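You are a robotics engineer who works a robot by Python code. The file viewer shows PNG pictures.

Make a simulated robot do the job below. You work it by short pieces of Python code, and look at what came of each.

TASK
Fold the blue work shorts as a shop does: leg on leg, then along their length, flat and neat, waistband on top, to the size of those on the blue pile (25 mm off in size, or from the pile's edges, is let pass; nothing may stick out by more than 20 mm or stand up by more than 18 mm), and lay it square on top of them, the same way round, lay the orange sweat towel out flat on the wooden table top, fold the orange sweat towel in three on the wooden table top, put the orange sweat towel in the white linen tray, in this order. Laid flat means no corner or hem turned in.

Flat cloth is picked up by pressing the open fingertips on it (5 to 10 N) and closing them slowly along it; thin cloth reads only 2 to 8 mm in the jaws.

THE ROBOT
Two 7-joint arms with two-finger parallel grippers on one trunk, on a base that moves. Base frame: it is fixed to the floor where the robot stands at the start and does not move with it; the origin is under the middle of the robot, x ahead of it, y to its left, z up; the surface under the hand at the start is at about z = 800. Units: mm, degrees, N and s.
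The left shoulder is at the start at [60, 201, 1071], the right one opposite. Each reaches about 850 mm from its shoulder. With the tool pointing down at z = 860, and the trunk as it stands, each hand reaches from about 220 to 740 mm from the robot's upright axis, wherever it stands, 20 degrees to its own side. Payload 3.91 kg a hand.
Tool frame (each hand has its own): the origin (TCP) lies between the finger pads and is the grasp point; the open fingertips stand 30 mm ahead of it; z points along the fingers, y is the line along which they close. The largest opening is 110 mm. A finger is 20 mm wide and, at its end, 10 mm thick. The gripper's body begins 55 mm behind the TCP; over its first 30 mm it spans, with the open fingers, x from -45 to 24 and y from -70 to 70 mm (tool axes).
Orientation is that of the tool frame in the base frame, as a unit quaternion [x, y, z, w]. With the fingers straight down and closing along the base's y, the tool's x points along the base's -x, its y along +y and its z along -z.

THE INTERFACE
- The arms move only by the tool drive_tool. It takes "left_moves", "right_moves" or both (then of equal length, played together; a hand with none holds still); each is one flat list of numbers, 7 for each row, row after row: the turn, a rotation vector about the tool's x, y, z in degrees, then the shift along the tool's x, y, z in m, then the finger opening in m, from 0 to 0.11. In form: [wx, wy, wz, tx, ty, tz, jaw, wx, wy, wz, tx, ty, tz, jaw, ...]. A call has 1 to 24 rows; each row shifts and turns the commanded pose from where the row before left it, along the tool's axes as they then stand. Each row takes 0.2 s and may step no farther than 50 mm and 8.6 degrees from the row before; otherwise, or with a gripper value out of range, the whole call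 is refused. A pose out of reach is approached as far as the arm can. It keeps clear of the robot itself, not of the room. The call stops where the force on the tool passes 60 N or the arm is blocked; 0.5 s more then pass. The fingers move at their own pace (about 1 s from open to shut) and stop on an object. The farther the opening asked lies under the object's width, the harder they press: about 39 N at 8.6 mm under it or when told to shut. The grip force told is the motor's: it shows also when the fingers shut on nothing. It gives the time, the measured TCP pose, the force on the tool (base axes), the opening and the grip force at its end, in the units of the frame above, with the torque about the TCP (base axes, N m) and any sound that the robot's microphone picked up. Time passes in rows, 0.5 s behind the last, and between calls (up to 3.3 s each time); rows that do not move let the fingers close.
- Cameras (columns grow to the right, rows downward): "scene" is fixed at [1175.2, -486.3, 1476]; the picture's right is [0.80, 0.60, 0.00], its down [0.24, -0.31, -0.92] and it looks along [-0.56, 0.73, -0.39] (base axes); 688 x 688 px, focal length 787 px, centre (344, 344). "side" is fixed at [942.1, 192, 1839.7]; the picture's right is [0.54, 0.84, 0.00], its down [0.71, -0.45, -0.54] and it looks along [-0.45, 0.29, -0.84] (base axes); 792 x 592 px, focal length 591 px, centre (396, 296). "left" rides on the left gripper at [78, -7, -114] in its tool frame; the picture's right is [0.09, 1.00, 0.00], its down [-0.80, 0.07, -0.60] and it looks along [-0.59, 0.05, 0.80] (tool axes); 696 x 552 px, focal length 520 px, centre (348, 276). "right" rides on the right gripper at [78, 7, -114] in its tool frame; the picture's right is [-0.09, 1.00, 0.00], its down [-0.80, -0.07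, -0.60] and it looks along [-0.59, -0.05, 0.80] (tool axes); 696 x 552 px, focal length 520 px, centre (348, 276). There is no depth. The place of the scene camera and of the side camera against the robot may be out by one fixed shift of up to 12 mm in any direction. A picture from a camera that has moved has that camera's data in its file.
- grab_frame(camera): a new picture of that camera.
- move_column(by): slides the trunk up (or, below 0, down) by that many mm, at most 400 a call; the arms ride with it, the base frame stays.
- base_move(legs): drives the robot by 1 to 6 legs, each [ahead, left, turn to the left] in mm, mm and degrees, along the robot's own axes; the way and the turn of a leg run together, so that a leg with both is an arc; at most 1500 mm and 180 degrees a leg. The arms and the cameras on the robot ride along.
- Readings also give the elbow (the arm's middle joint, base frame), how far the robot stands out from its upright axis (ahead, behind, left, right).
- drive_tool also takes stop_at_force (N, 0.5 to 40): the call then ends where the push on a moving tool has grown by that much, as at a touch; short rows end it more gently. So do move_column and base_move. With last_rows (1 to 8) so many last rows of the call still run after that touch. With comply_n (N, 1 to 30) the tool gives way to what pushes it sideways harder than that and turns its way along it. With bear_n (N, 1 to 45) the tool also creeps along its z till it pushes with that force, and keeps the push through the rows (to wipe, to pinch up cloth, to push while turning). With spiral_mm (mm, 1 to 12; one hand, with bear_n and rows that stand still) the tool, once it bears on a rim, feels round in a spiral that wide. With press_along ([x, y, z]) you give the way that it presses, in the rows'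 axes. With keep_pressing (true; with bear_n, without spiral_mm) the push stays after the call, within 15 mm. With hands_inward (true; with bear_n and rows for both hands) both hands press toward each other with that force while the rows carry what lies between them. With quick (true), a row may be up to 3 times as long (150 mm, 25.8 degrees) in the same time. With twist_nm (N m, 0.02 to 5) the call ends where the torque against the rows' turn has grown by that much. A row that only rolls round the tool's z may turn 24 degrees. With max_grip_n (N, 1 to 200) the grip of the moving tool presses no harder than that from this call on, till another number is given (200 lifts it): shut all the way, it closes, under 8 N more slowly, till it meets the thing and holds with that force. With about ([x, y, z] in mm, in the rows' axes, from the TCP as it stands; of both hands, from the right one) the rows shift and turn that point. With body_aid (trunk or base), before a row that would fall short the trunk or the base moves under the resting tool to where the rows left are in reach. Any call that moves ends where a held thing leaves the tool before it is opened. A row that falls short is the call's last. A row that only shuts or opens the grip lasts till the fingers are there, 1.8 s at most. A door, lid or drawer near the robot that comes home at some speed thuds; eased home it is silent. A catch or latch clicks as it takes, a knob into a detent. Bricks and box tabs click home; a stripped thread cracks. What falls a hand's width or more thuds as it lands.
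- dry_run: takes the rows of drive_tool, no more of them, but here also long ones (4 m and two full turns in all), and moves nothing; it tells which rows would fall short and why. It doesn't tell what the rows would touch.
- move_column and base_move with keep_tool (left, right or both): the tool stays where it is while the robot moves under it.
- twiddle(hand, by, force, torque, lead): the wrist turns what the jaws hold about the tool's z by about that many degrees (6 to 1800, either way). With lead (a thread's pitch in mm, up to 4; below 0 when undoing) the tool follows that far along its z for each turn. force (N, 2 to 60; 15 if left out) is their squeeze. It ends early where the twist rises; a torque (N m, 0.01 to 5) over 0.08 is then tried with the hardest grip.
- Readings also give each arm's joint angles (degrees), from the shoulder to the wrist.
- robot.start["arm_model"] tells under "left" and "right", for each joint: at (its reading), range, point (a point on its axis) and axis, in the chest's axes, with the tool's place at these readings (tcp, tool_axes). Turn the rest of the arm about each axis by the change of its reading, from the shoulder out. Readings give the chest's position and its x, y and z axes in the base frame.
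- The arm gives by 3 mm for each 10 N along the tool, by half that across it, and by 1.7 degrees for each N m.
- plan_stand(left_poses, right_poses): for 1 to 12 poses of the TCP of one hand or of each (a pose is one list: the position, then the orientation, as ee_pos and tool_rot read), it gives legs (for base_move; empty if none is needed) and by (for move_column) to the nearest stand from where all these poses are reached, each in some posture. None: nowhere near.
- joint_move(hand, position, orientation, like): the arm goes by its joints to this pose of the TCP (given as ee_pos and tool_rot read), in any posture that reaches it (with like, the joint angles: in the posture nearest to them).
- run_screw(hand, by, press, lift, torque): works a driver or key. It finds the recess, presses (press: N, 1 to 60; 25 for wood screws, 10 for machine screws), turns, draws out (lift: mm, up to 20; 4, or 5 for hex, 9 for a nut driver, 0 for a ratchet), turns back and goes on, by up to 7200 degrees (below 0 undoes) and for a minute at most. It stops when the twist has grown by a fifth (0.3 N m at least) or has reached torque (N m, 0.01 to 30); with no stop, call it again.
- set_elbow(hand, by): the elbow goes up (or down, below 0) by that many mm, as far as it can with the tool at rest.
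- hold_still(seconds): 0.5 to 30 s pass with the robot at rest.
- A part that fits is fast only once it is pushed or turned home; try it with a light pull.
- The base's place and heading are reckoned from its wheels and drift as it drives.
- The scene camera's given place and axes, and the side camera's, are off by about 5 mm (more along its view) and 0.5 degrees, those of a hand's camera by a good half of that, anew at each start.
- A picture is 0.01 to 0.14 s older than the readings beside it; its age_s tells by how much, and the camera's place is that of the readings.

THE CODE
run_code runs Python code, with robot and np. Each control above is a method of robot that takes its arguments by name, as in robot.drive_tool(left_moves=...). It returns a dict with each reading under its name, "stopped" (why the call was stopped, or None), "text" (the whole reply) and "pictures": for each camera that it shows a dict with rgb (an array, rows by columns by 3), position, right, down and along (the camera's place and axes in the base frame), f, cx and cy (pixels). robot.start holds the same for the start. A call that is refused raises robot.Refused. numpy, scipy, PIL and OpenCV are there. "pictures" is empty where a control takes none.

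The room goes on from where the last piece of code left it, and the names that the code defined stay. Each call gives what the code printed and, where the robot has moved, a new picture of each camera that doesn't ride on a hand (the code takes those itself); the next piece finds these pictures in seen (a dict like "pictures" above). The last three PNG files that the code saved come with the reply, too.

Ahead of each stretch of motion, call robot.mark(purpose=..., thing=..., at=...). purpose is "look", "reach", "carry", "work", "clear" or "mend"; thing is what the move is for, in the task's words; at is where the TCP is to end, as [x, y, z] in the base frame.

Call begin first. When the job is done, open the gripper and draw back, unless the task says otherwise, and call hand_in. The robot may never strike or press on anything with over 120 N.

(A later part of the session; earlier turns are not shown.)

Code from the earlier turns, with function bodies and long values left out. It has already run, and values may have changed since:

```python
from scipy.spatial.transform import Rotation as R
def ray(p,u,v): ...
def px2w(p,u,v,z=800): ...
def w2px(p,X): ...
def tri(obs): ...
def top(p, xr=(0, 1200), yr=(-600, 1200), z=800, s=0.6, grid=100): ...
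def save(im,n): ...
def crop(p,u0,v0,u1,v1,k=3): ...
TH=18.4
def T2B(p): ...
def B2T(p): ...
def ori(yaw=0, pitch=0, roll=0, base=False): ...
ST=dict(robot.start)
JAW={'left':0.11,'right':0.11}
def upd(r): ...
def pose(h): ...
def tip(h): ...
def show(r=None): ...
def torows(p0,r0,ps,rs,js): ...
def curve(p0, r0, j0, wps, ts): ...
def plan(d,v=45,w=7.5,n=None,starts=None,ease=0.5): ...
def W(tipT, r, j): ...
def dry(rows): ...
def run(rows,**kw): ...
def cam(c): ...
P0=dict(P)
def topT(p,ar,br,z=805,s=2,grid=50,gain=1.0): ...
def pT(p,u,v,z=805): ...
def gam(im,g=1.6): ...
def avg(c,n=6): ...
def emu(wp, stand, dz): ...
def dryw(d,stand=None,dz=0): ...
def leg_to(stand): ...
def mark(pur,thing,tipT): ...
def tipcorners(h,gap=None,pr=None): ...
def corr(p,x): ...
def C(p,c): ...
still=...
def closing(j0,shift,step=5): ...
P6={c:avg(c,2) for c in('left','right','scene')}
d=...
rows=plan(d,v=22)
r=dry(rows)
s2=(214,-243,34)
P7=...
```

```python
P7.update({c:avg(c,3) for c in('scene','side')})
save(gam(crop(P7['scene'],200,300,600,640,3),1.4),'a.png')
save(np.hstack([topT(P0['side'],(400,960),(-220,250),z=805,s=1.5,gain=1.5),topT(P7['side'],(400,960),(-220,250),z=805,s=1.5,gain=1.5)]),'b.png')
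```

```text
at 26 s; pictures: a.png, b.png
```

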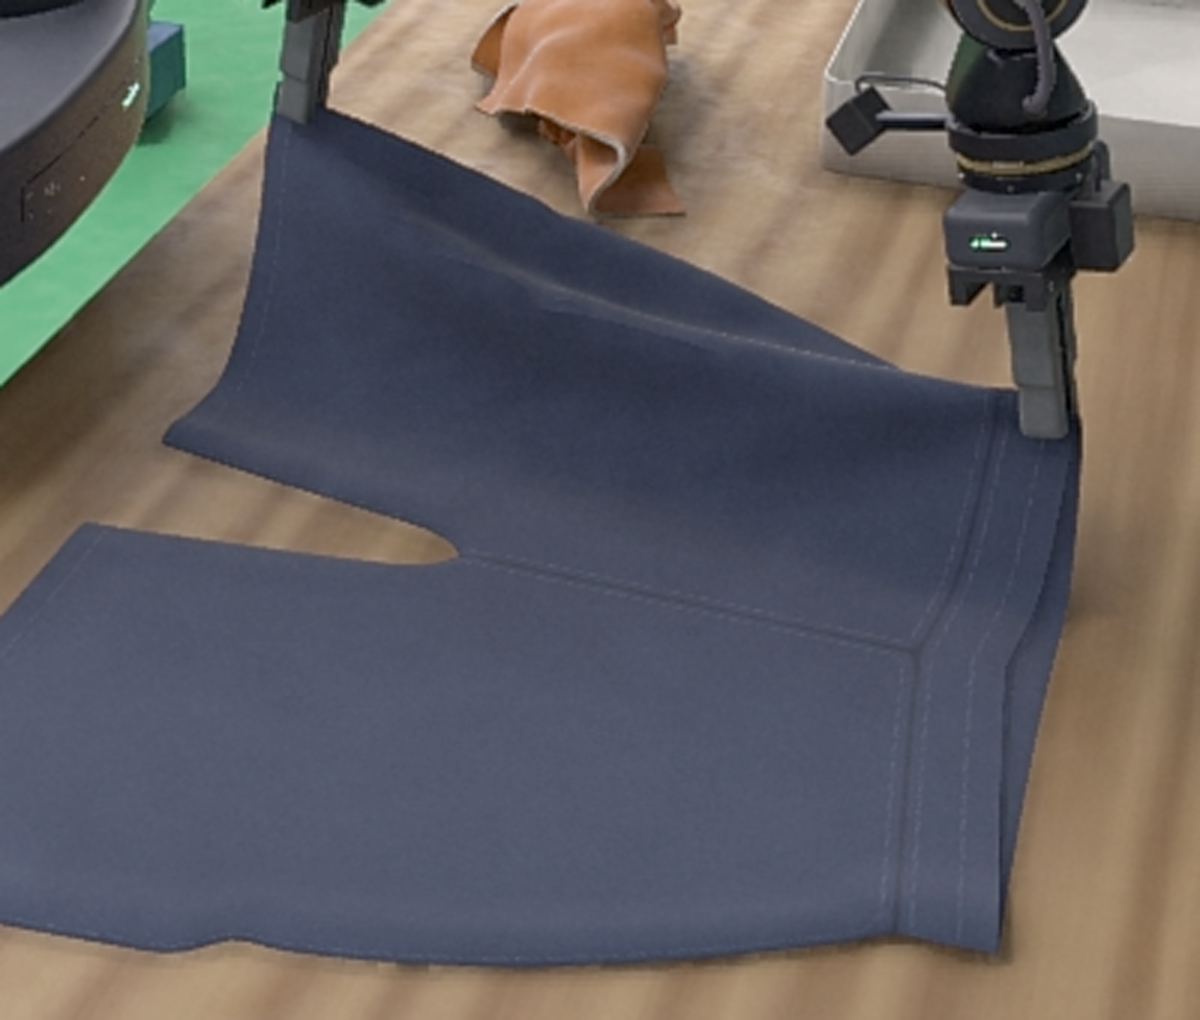

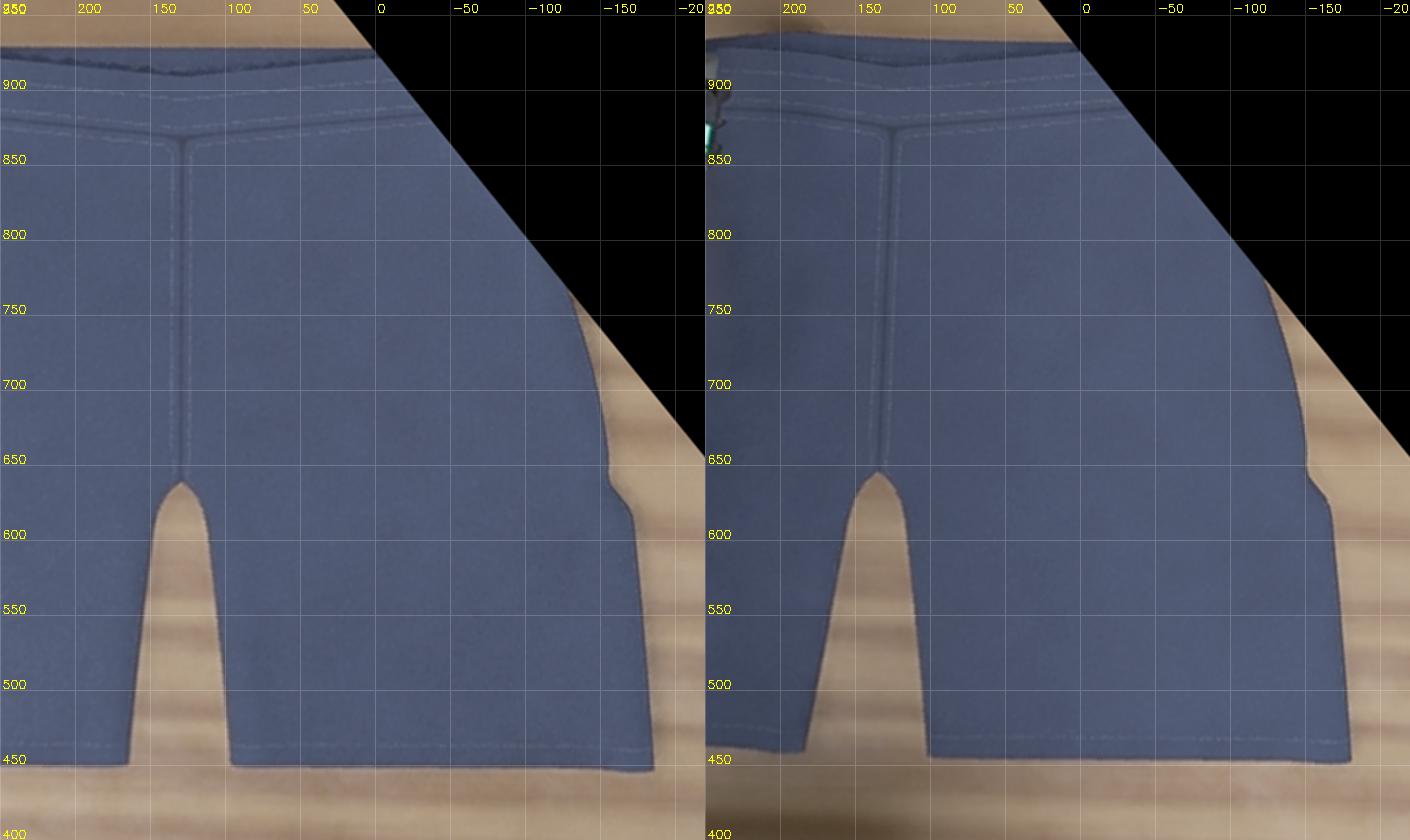

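```python
def baseT():
    x,y,hd=ST['robot x, y, heading'];return (*B2T([x,y,0])[:2],hd-TH)
def rot2(v,d): return R.from_euler('z',d,degrees=True).apply([v[0],v[1],0])[:2]
b0=baseT();N1=B2T(tip('left'));F1=B2T(tip('right'))
dth=26.5;N2=np.array([462,-66])
sb=N2+rot2(np.array(b0[:2])-N1[:2],dth);s2=(sb[0],sb[1],b0[2]+dth)
print(s2,N2+rot2(F1-N1,dth),leg_to(s2))
mark('work','blue work shorts',[462,-66,937])
r=upd(robot.base_move(legs=[leg_to(s2)]));show()
P8={c:avg(c,2) for c in('left','right','scene','side')}
save(np.hstack([gam(P8['left']['rgb'],1.3),gam(P8['right']['rgb'],1.3)]),'l.png')
```

```text
(np.float64(221.26576274332982), np.float64(-245.73108169797), 34.5) [903.79692621  34.03873997] [-158.21923603974443, -512.7219550869173, 26.5]
left tipT [463.1 -63.4 937.1] F [ 0.9 -0.2 -0.7] gap 2.4 grip 28.8 q [-20.5, 42.2, 20.2, 116.7, -33.4, 51.7, 46.6]
right tipT [905.7  33.6 875.7] F [-1.1  0.1 -0.4] gap 7.9 grip 11.3 q [-11.3, 76.7, -19.5, 37.9, -8.0, 58.2, 30.5]
baseT [ 224.5 -240.6] 34.2 chest z 1126.6 stopped None t 29.7
at 30 s; pictures: scene, side, l.png
```

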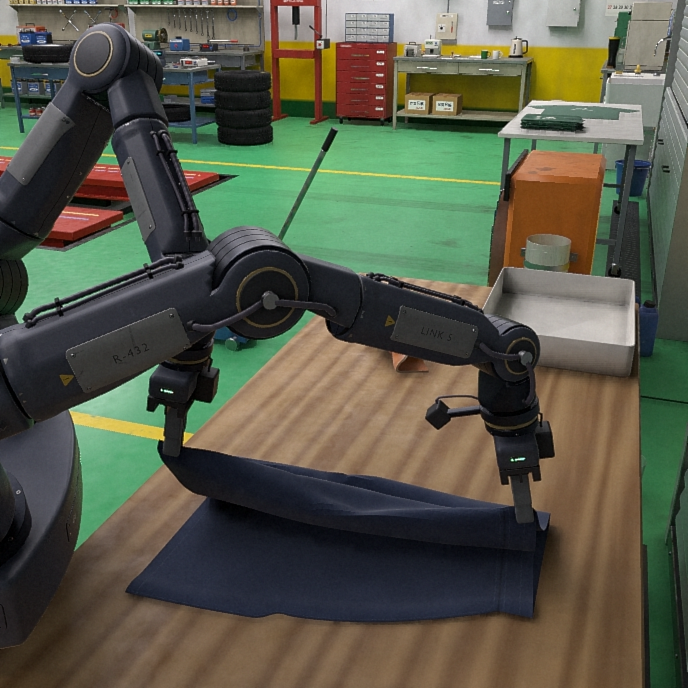

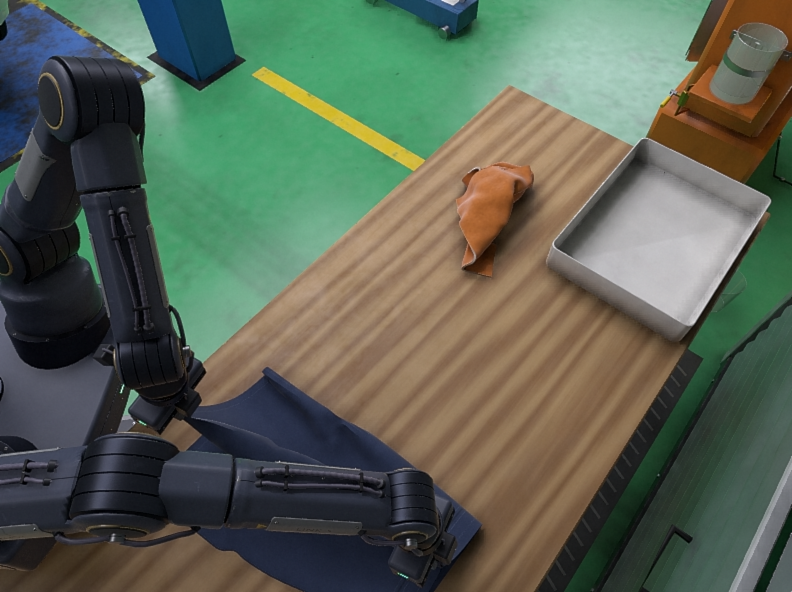

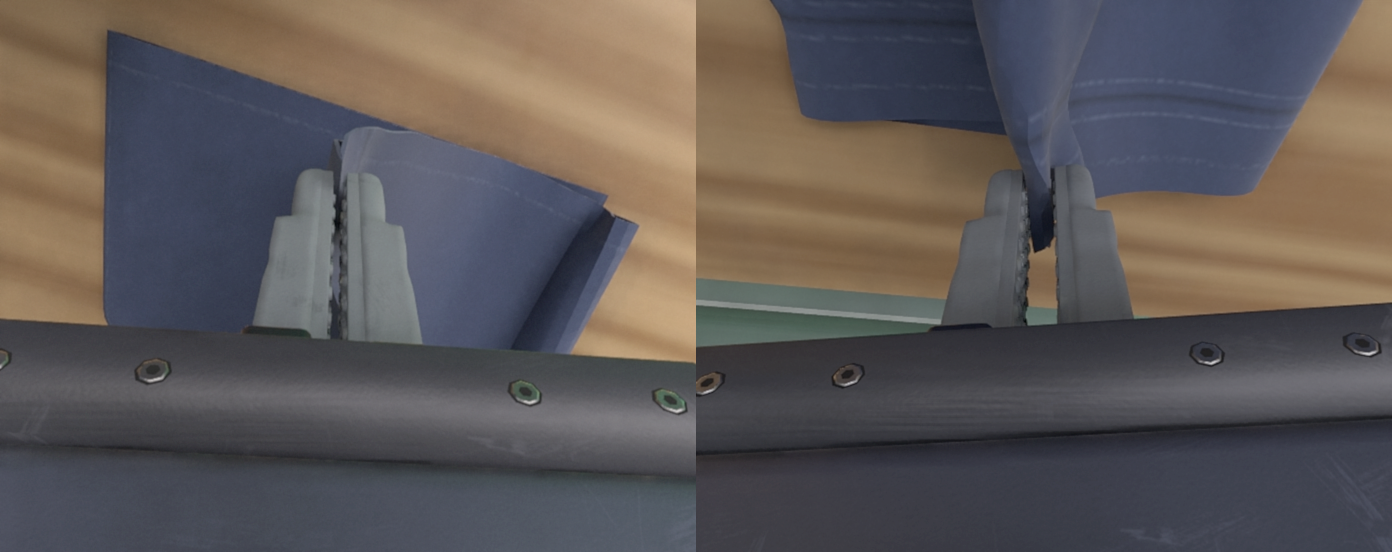

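```python
save(gam(crop(P8['scene'],110,400,580,640,3),1.7),'a.png')
save(gam(crop(P8['side'],150,340,510,592,3.5),1.7),'b.png')
L,Rr=C(P8['left'],'left'),C(P8['right'],'right')
print('L lower hem corner',pT(L,108,31,805),pT(L,106,300,805),'inner lower',pT(L,606,196,805),'upper inner',pT(L,637,224,812))
print('R lower waist corner',pT(Rr,800-696,115,812),pT(Rr,780-696,20,810),'fold',pT(Rr,1254-696,191,815),pT(Rr,1358-696,0,815))
save(gam(crop(P8['left'],420,120,696,360,4),1.5),'c.png')
```

```text
L lower hem corner [ 455.9 -183.6  805. ] [ 608.8 -167.3  805. ] inner lower [454.7  94.6 805. ] upper inner [462.9 116.1 812. ]
R lower waist corner [929.1 -61.  812. ] [892.4 -61.3 810. ] fold [938.1 137.  815. ] [855.1 135.2 815. ]
at 30 s; pictures: a.png, b.png, c.png
```

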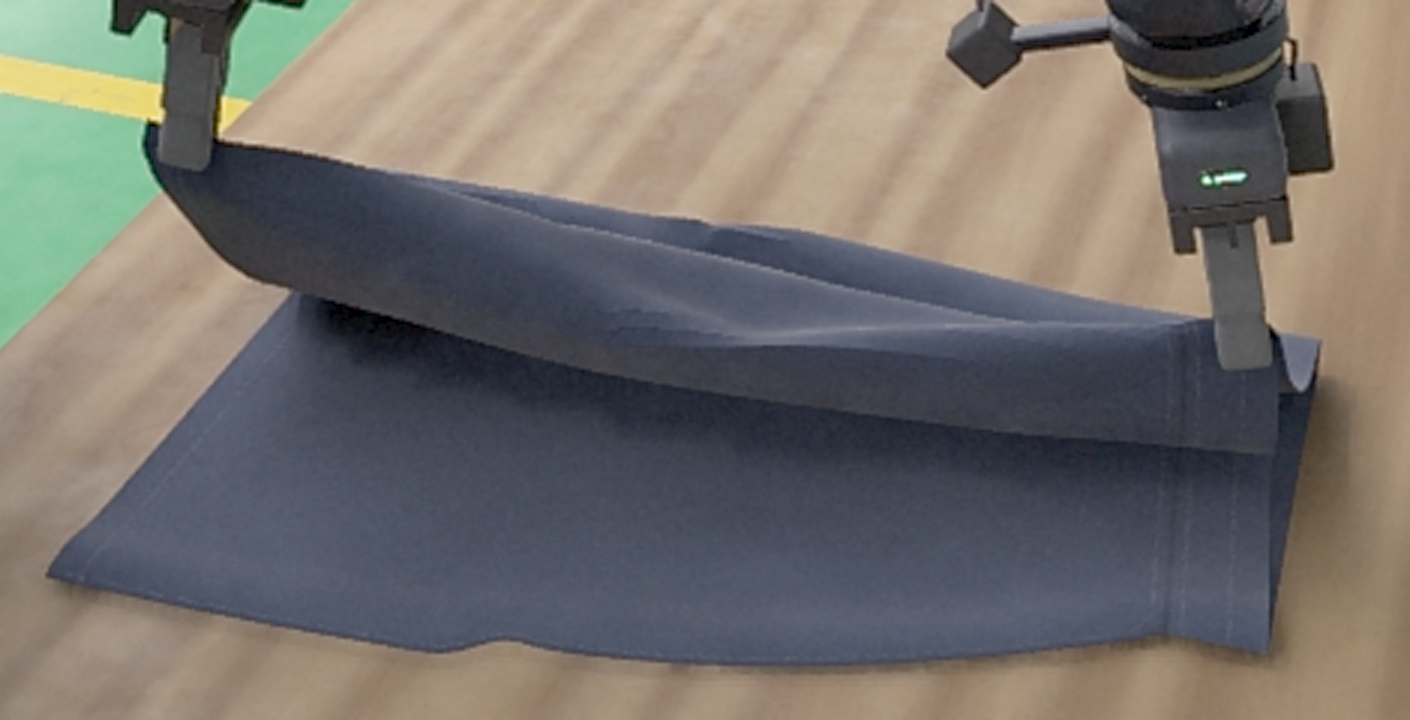

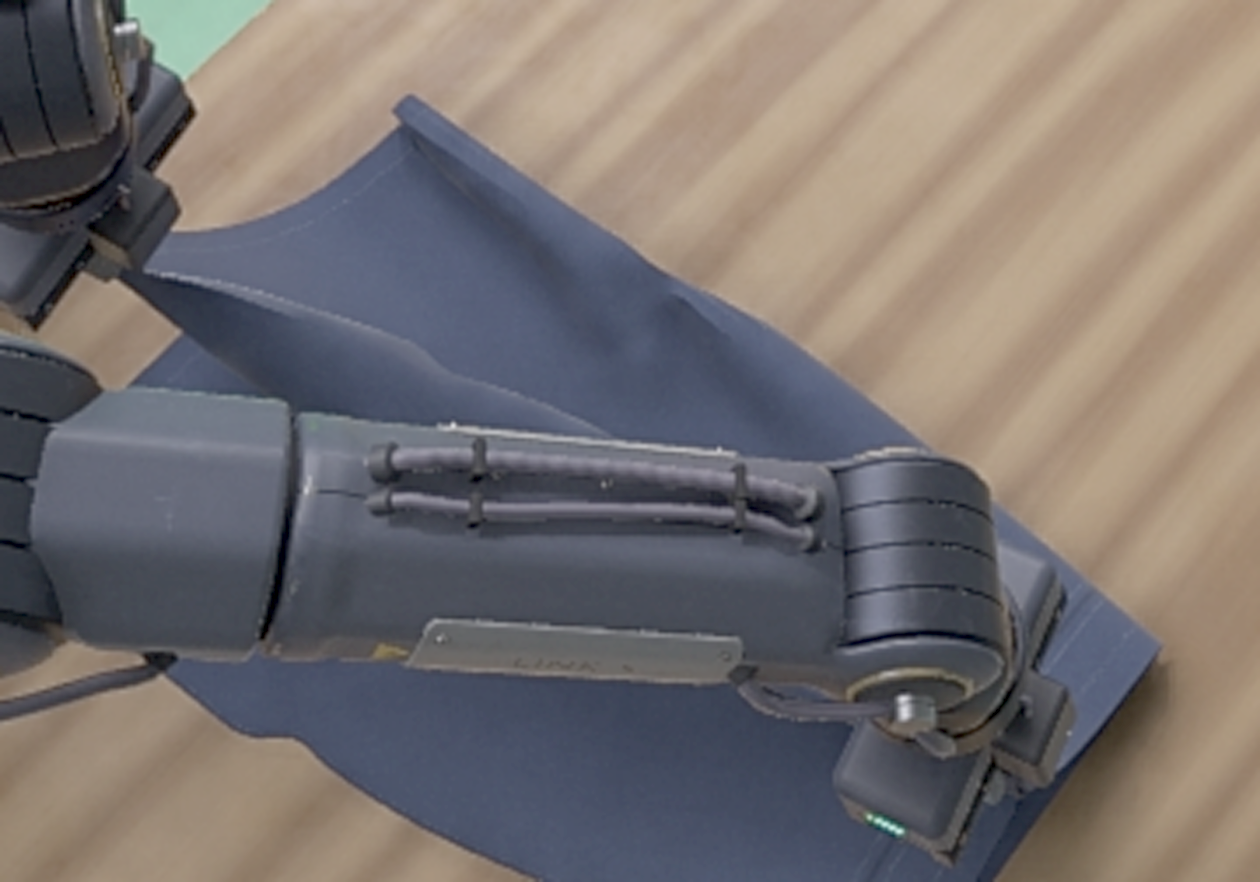

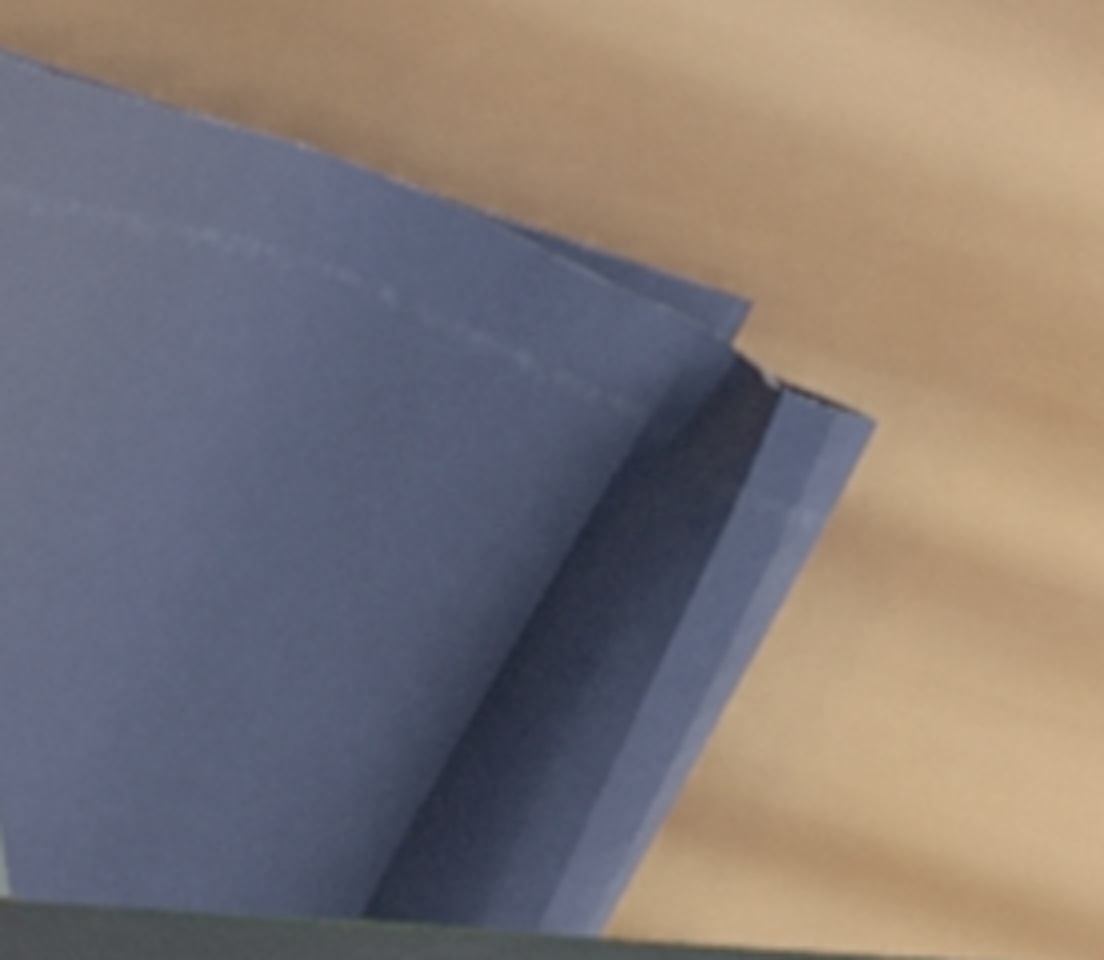

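```python
mark('work','blue work shorts',[474,-128,845])
d={'left':[W([468,-105,900],ori(10,-15,10),0),W([474,-130,848],ori(6,-20,22),0)],
   'right':[W([909,12,862],ori(10,10,17),0),W([912,-3,838],ori(6,8,35),0)]}
rows=plan(d,v=20,w=5);r=dry(rows)
if 'every row' in r['text']:
    run(rows);show()
    P9={c:avg(c,2) for c in('left','right','scene','side')}
    save(np.hstack([gam(P9['left']['rgb'],1.3),gam(P9['right']['rgb'],1.3)]),'l.png')
    save(gam(crop(P9['scene'],110,400,580,640,3),1.7),'a.png')
```

```text
8 rows: every row is in reach
left tipT [ 474.2 -129.8  847.5] F [ 0.5 -0.2 -0.1] gap 2.2 grip 29.5 q [-42.7, 71.8, 12.5, 95.6, -36.0, 66.3, 59.9]
right tipT [911.6  -3.5 837.8] F [-2.  -0.5 -1.1] gap 8.1 grip 12.2 q [15.9, 67.8, 8.3, 60.0, 9.7, 32.0, 4.8]
baseT [ 224.5 -240.4] 34.2 chest z 1126.6 stopped None t 31.8
at 32 s; pictures: scene, side, l.png, a.png
```

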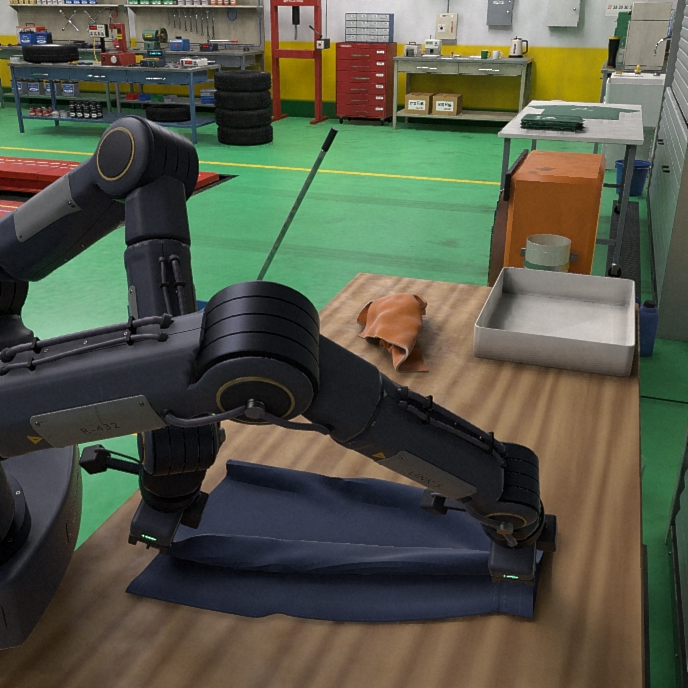

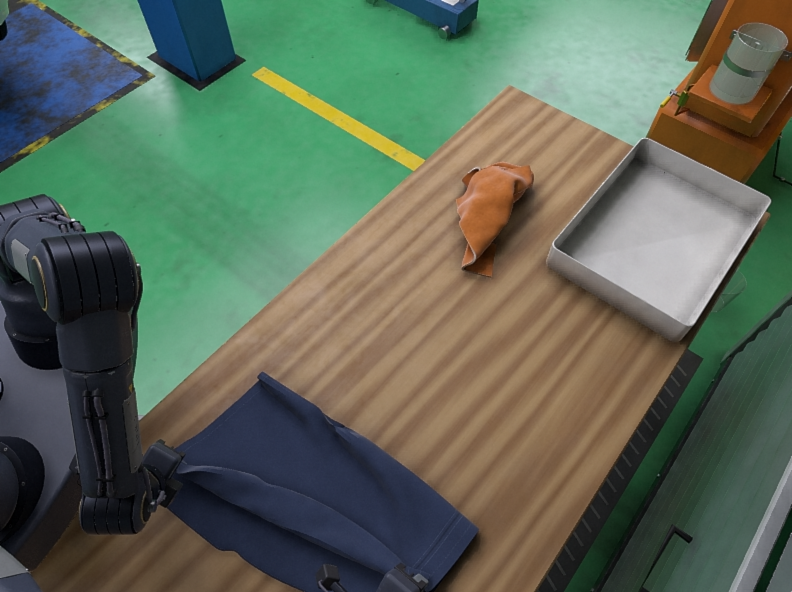

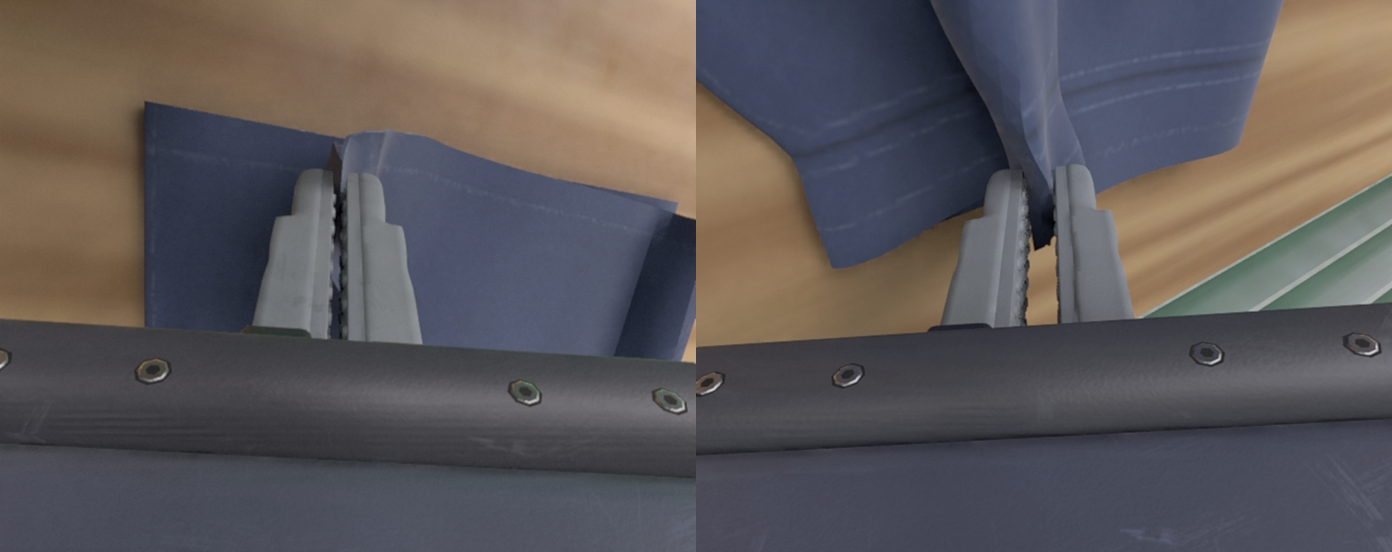

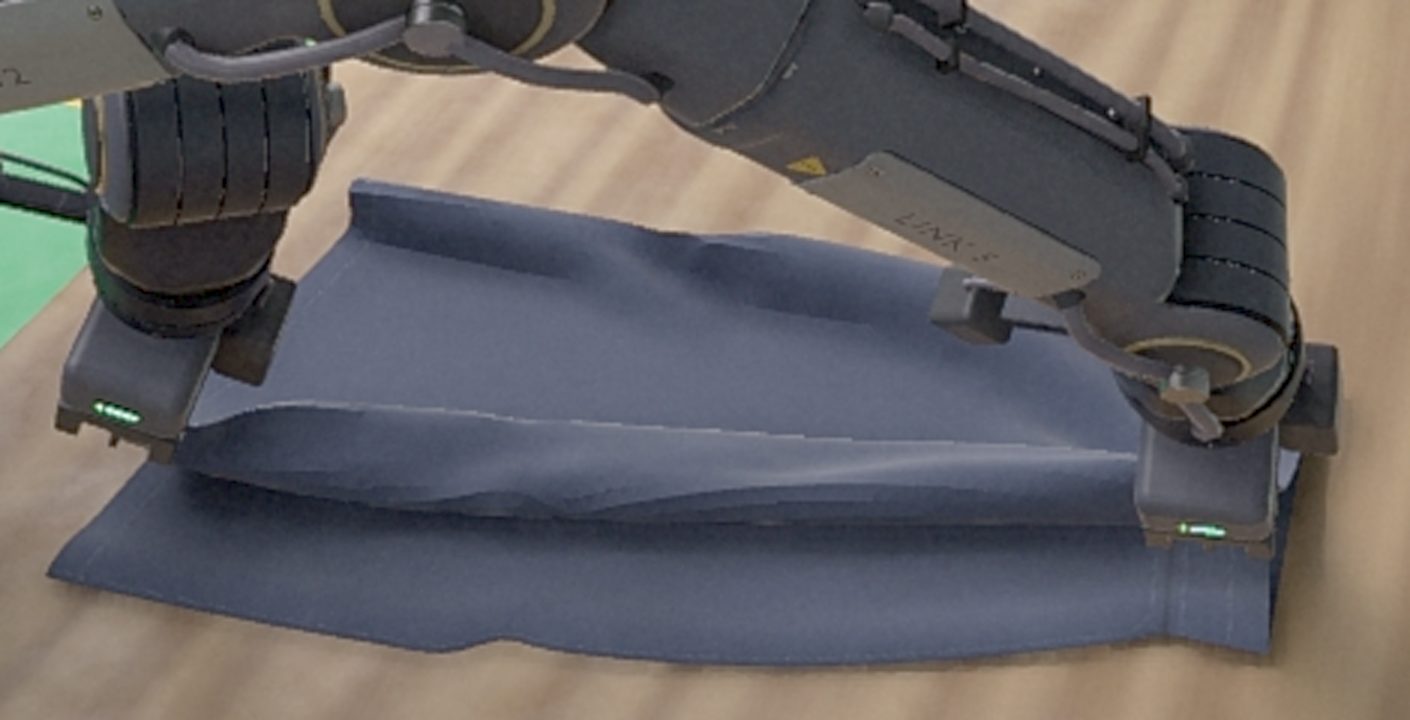

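```python
L,Rr=C(P9['left'],'left'),C(P9['right'],'right')
print('L lower hem corner',pT(L,145,101,805),'inner lower',pT(L,677,202,805),'upper hem',pT(L,655,222,806),pT(L,520,165,812))
print('R lower waist corner',pT(Rr,834-696,267,812),pT(Rr,792-696,158,810),'fold',pT(Rr,1238-696,147,818),pT(Rr,1283-696,0,818))
save(topT(P9['side'],(400,980),(-220,250),z=810,s=2,gain=1.7),'b.png')
save(gam(crop(P9['side'],130,350,500,592,3.5),1.7),'a.png')
```

```text
L lower hem corner [ 455.2 -183.5  805. ] inner lower [454.2  90.7 805. ] upper hem [466.7  76.6 806. ] [451.7 -31.3 812. ]
R lower waist corner [927.7 -64.3 812. ] [890.8 -65.  810. ] fold [941.5 126.2 818. ] [877.8 130.1 818. ]
at 32 s; pictures: b.png, a.png
```

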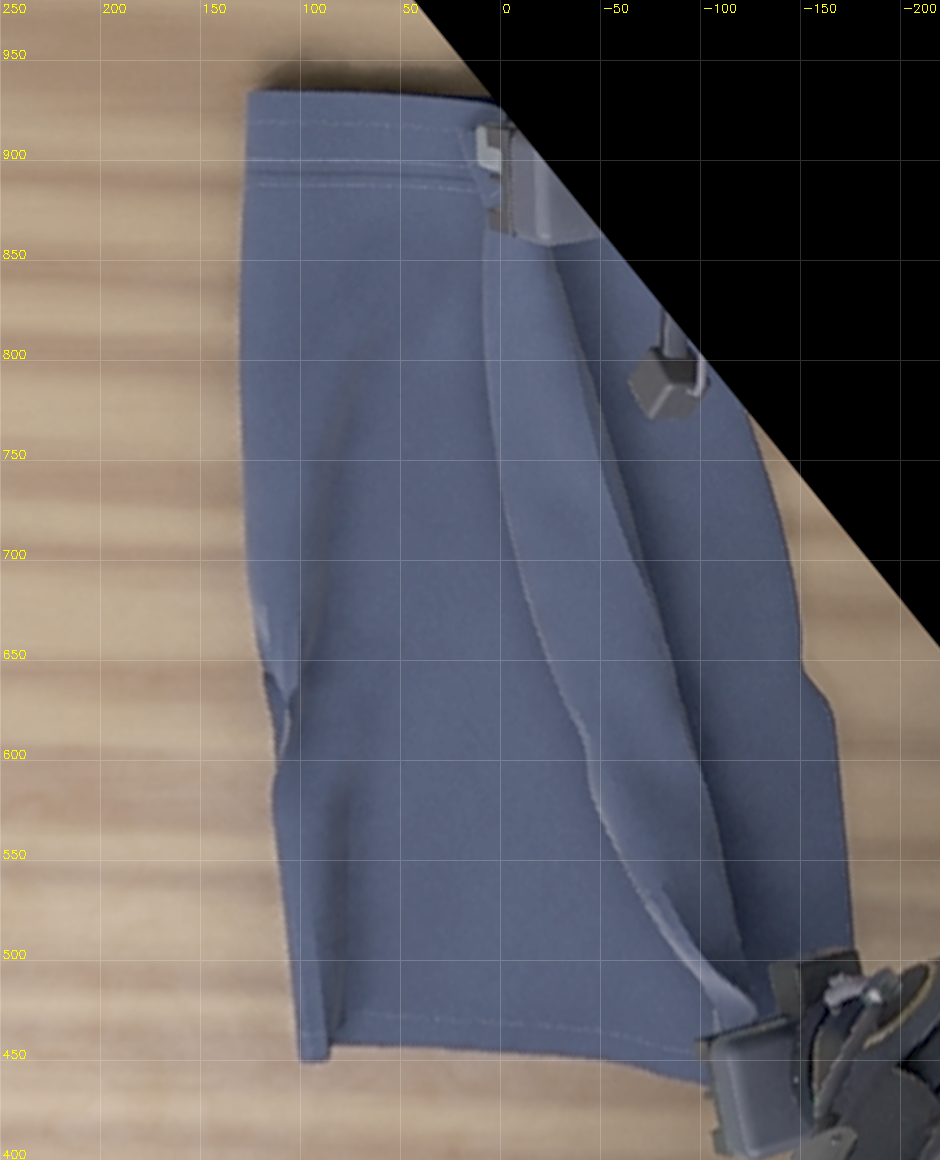

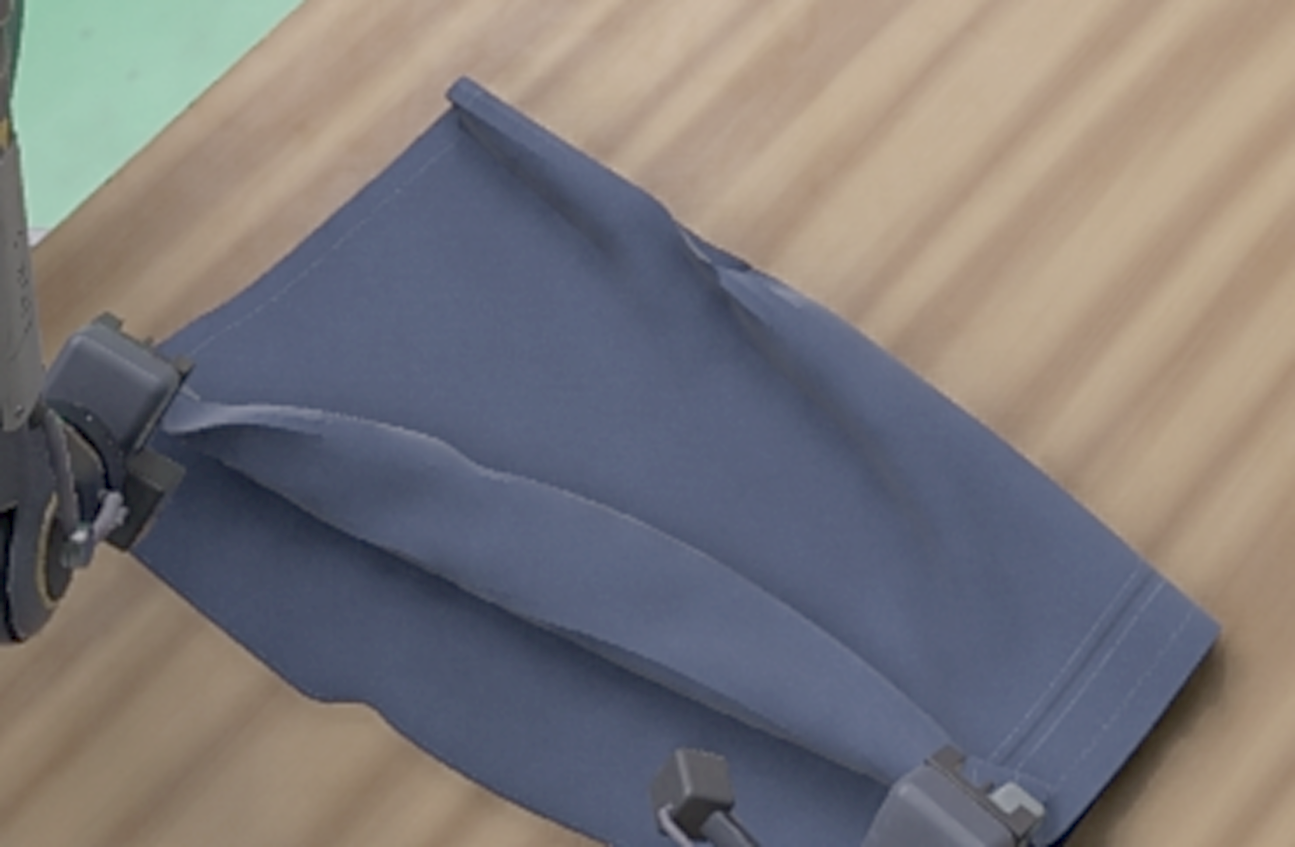

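```python
mark('work','blue work shorts',[476,-172,824])
d={'left':[W([476,-158,842],ori(6,-22,20),0),W([476,-172,824],ori(5,-23,18),0)],
   'right':[W([912,-5,832],ori(6,8,37),0),W([912,-6,826],ori(6,8,38),0)]}
rows=plan(d,v=12,w=5);r=dry(rows)
if 'every row' in r['text']:
    run(rows);show()
    P10={c:avg(c,2) for c in('left','right','scene','side')}
    save(np.hstack([gam(P10['left']['rgb'],1.3),gam(P10['right']['rgb'],1.3)]),'l.png')
    save(gam(crop(P10['scene'],110,400,580,640,3),1.7),'a.png')
    save(topT(P10['side'],(400,980),(-220,250),z=810,s=1.6,gain=1.7),'b.png')
```

```text
5 rows: every row is in reach
left tipT [ 476.5 -172.2  824.4] F [1.1 0.8 0.1] gap 2.2 grip 30.2 q [-42.8, 78.0, 16.0, 89.7, -34.5, 66.6, 59.4]
right tipT [912.6  -6.1 825.9] F [-2.2 -1.  -1. ] gap 8.1 grip 11.6 q [19.3, 69.7, 11.7, 59.3, 10.8, 31.6, 0.9]
baseT [ 224.5 -240.4] 34.2 chest z 1127.0 stopped None t 33.4
at 34 s; pictures: scene, side, l.png, a.png, b.png
```

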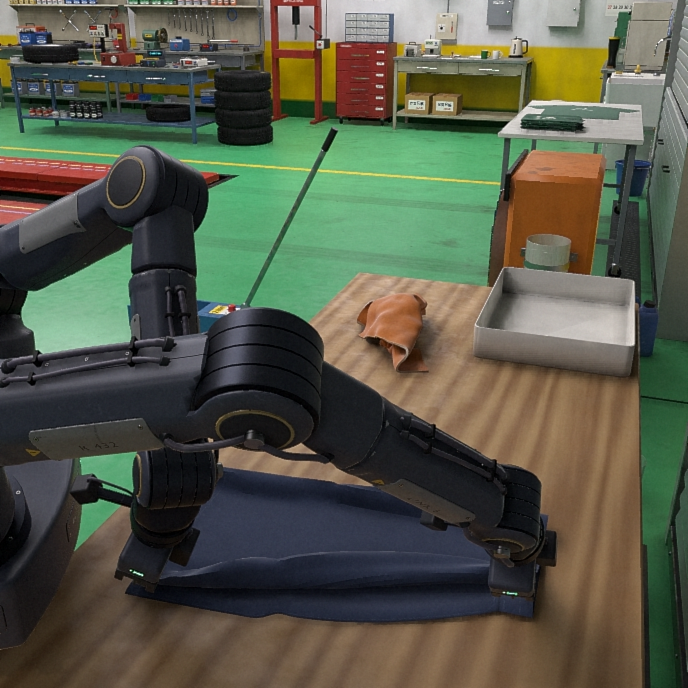

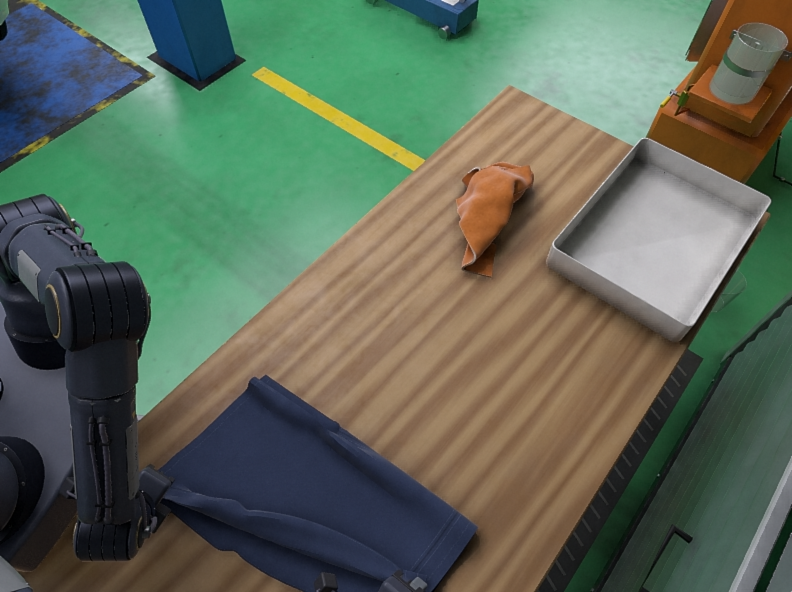

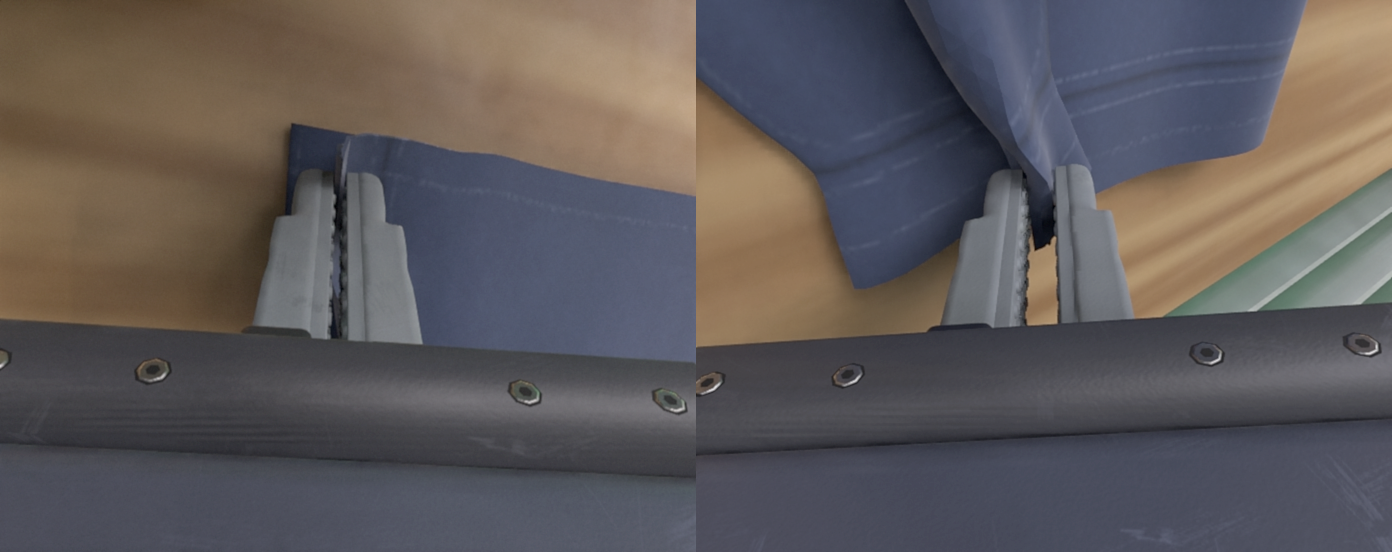

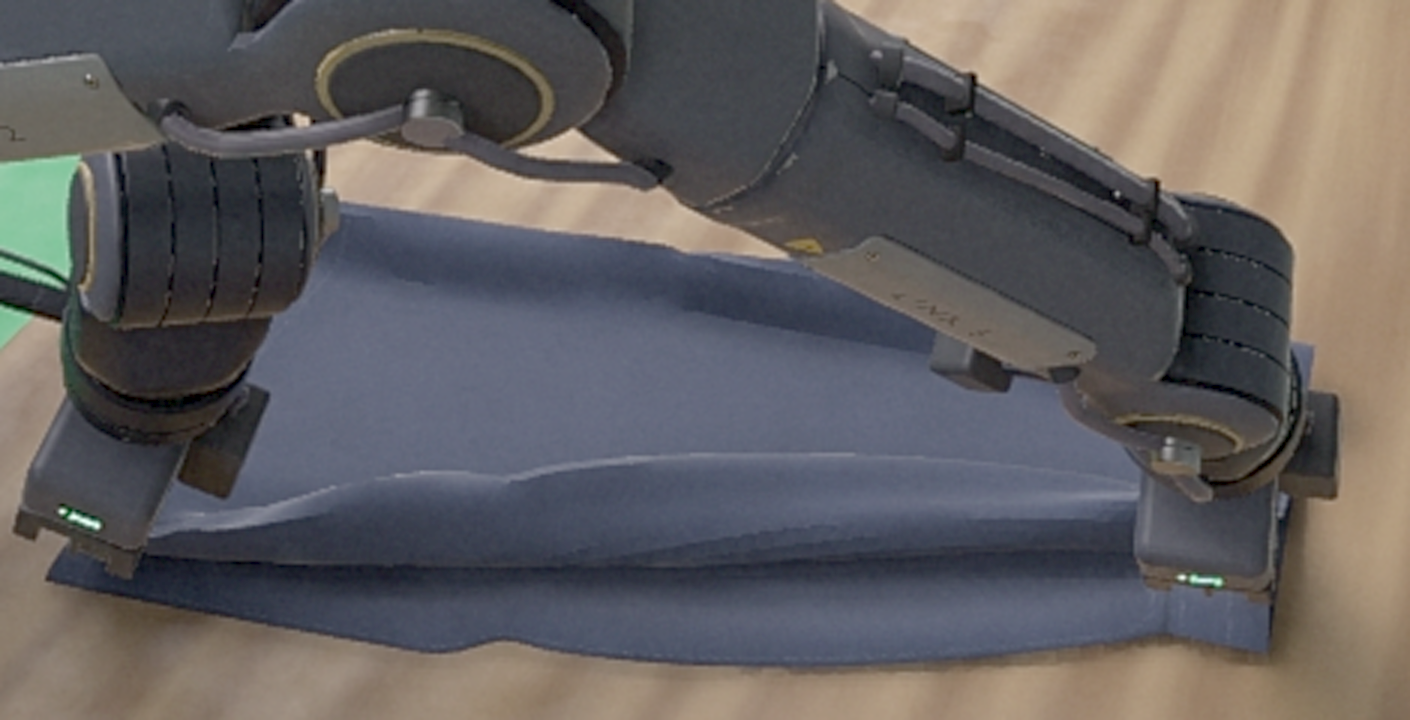

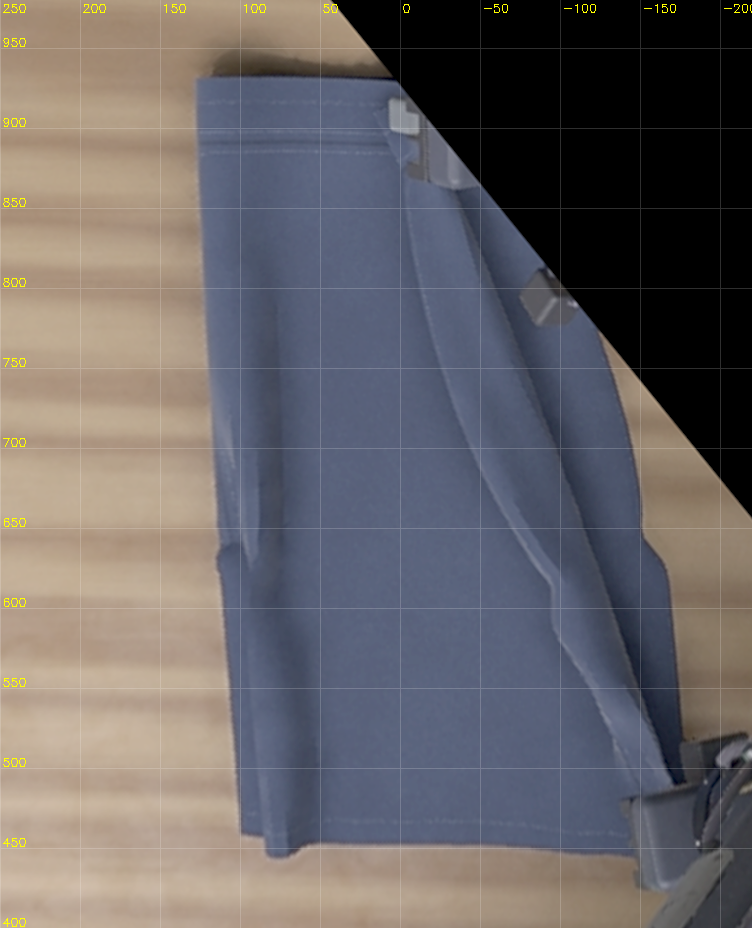

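```python
def WF(fT,r,j,side=1):
    # waypoint given by the inner tip edge of one finger (side=+1: the finger on tool +y)
    return (T2B(fT)-r.apply([0,side*j/2,30]),r,j/1000)
mark('clear','blue work shorts',[905,-110,880])
d={'right':[WF([912,-6,831],ori(6,8,27),20),WF([912,-28,828],ori(6,8,13),36),WF([910,-62,826],ori(6,8,6),42),WF([900,-100,880],ori(6,8,3),46)],
   'left':[WF([477,-171,827],ori(5,-23,14),14),WF([478,-177,829],ori(5,-23,10),24),WF([480,-192,845],ori(5,-22,6),32),WF([490,-190,905],ori(5,-18,3),46)]}
rows=plan(d,v=16,w=5);r=dry(rows)
if 'every row' in r['text']:
    run(rows);show()
    P11={c:avg(c,2) for c in('left','right','scene','side')}
    save(np.hstack([gam(P11['left']['rgb'],1.3),gam(P11['right']['rgb'],1.3)]),'l.png')
    save(gam(crop(P11['scene'],110,400,580,640,3),1.7),'a.png')
    save(topT(P11['side'],(400,980),(-220,250),z=810,s=1.6,gain=1.7),'b.png')
```

```text
14 rows: every row is in reach
left tipT [ 490.9 -213.1  903.3] F [ 0.3 -0.3 -0.2] gap 45.5 grip 0.1 q [-38.6, 65.1, 24.4, 95.4, -30.0, 62.4, 54.3]
right tipT [ 901.9 -123.2  879. ] F [-0.6 -0.1 -0.5] gap 44.7 grip 0.1 q [-2.5, 57.0, -19.7, 69.6, -4.5, 43.1, 23.0]
baseT [ 224.5 -240.4] 34.2 chest z 1127.0 stopped None t 36.8
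at 37 s; pictures: scene, side, l.png, a.png, b.png
```

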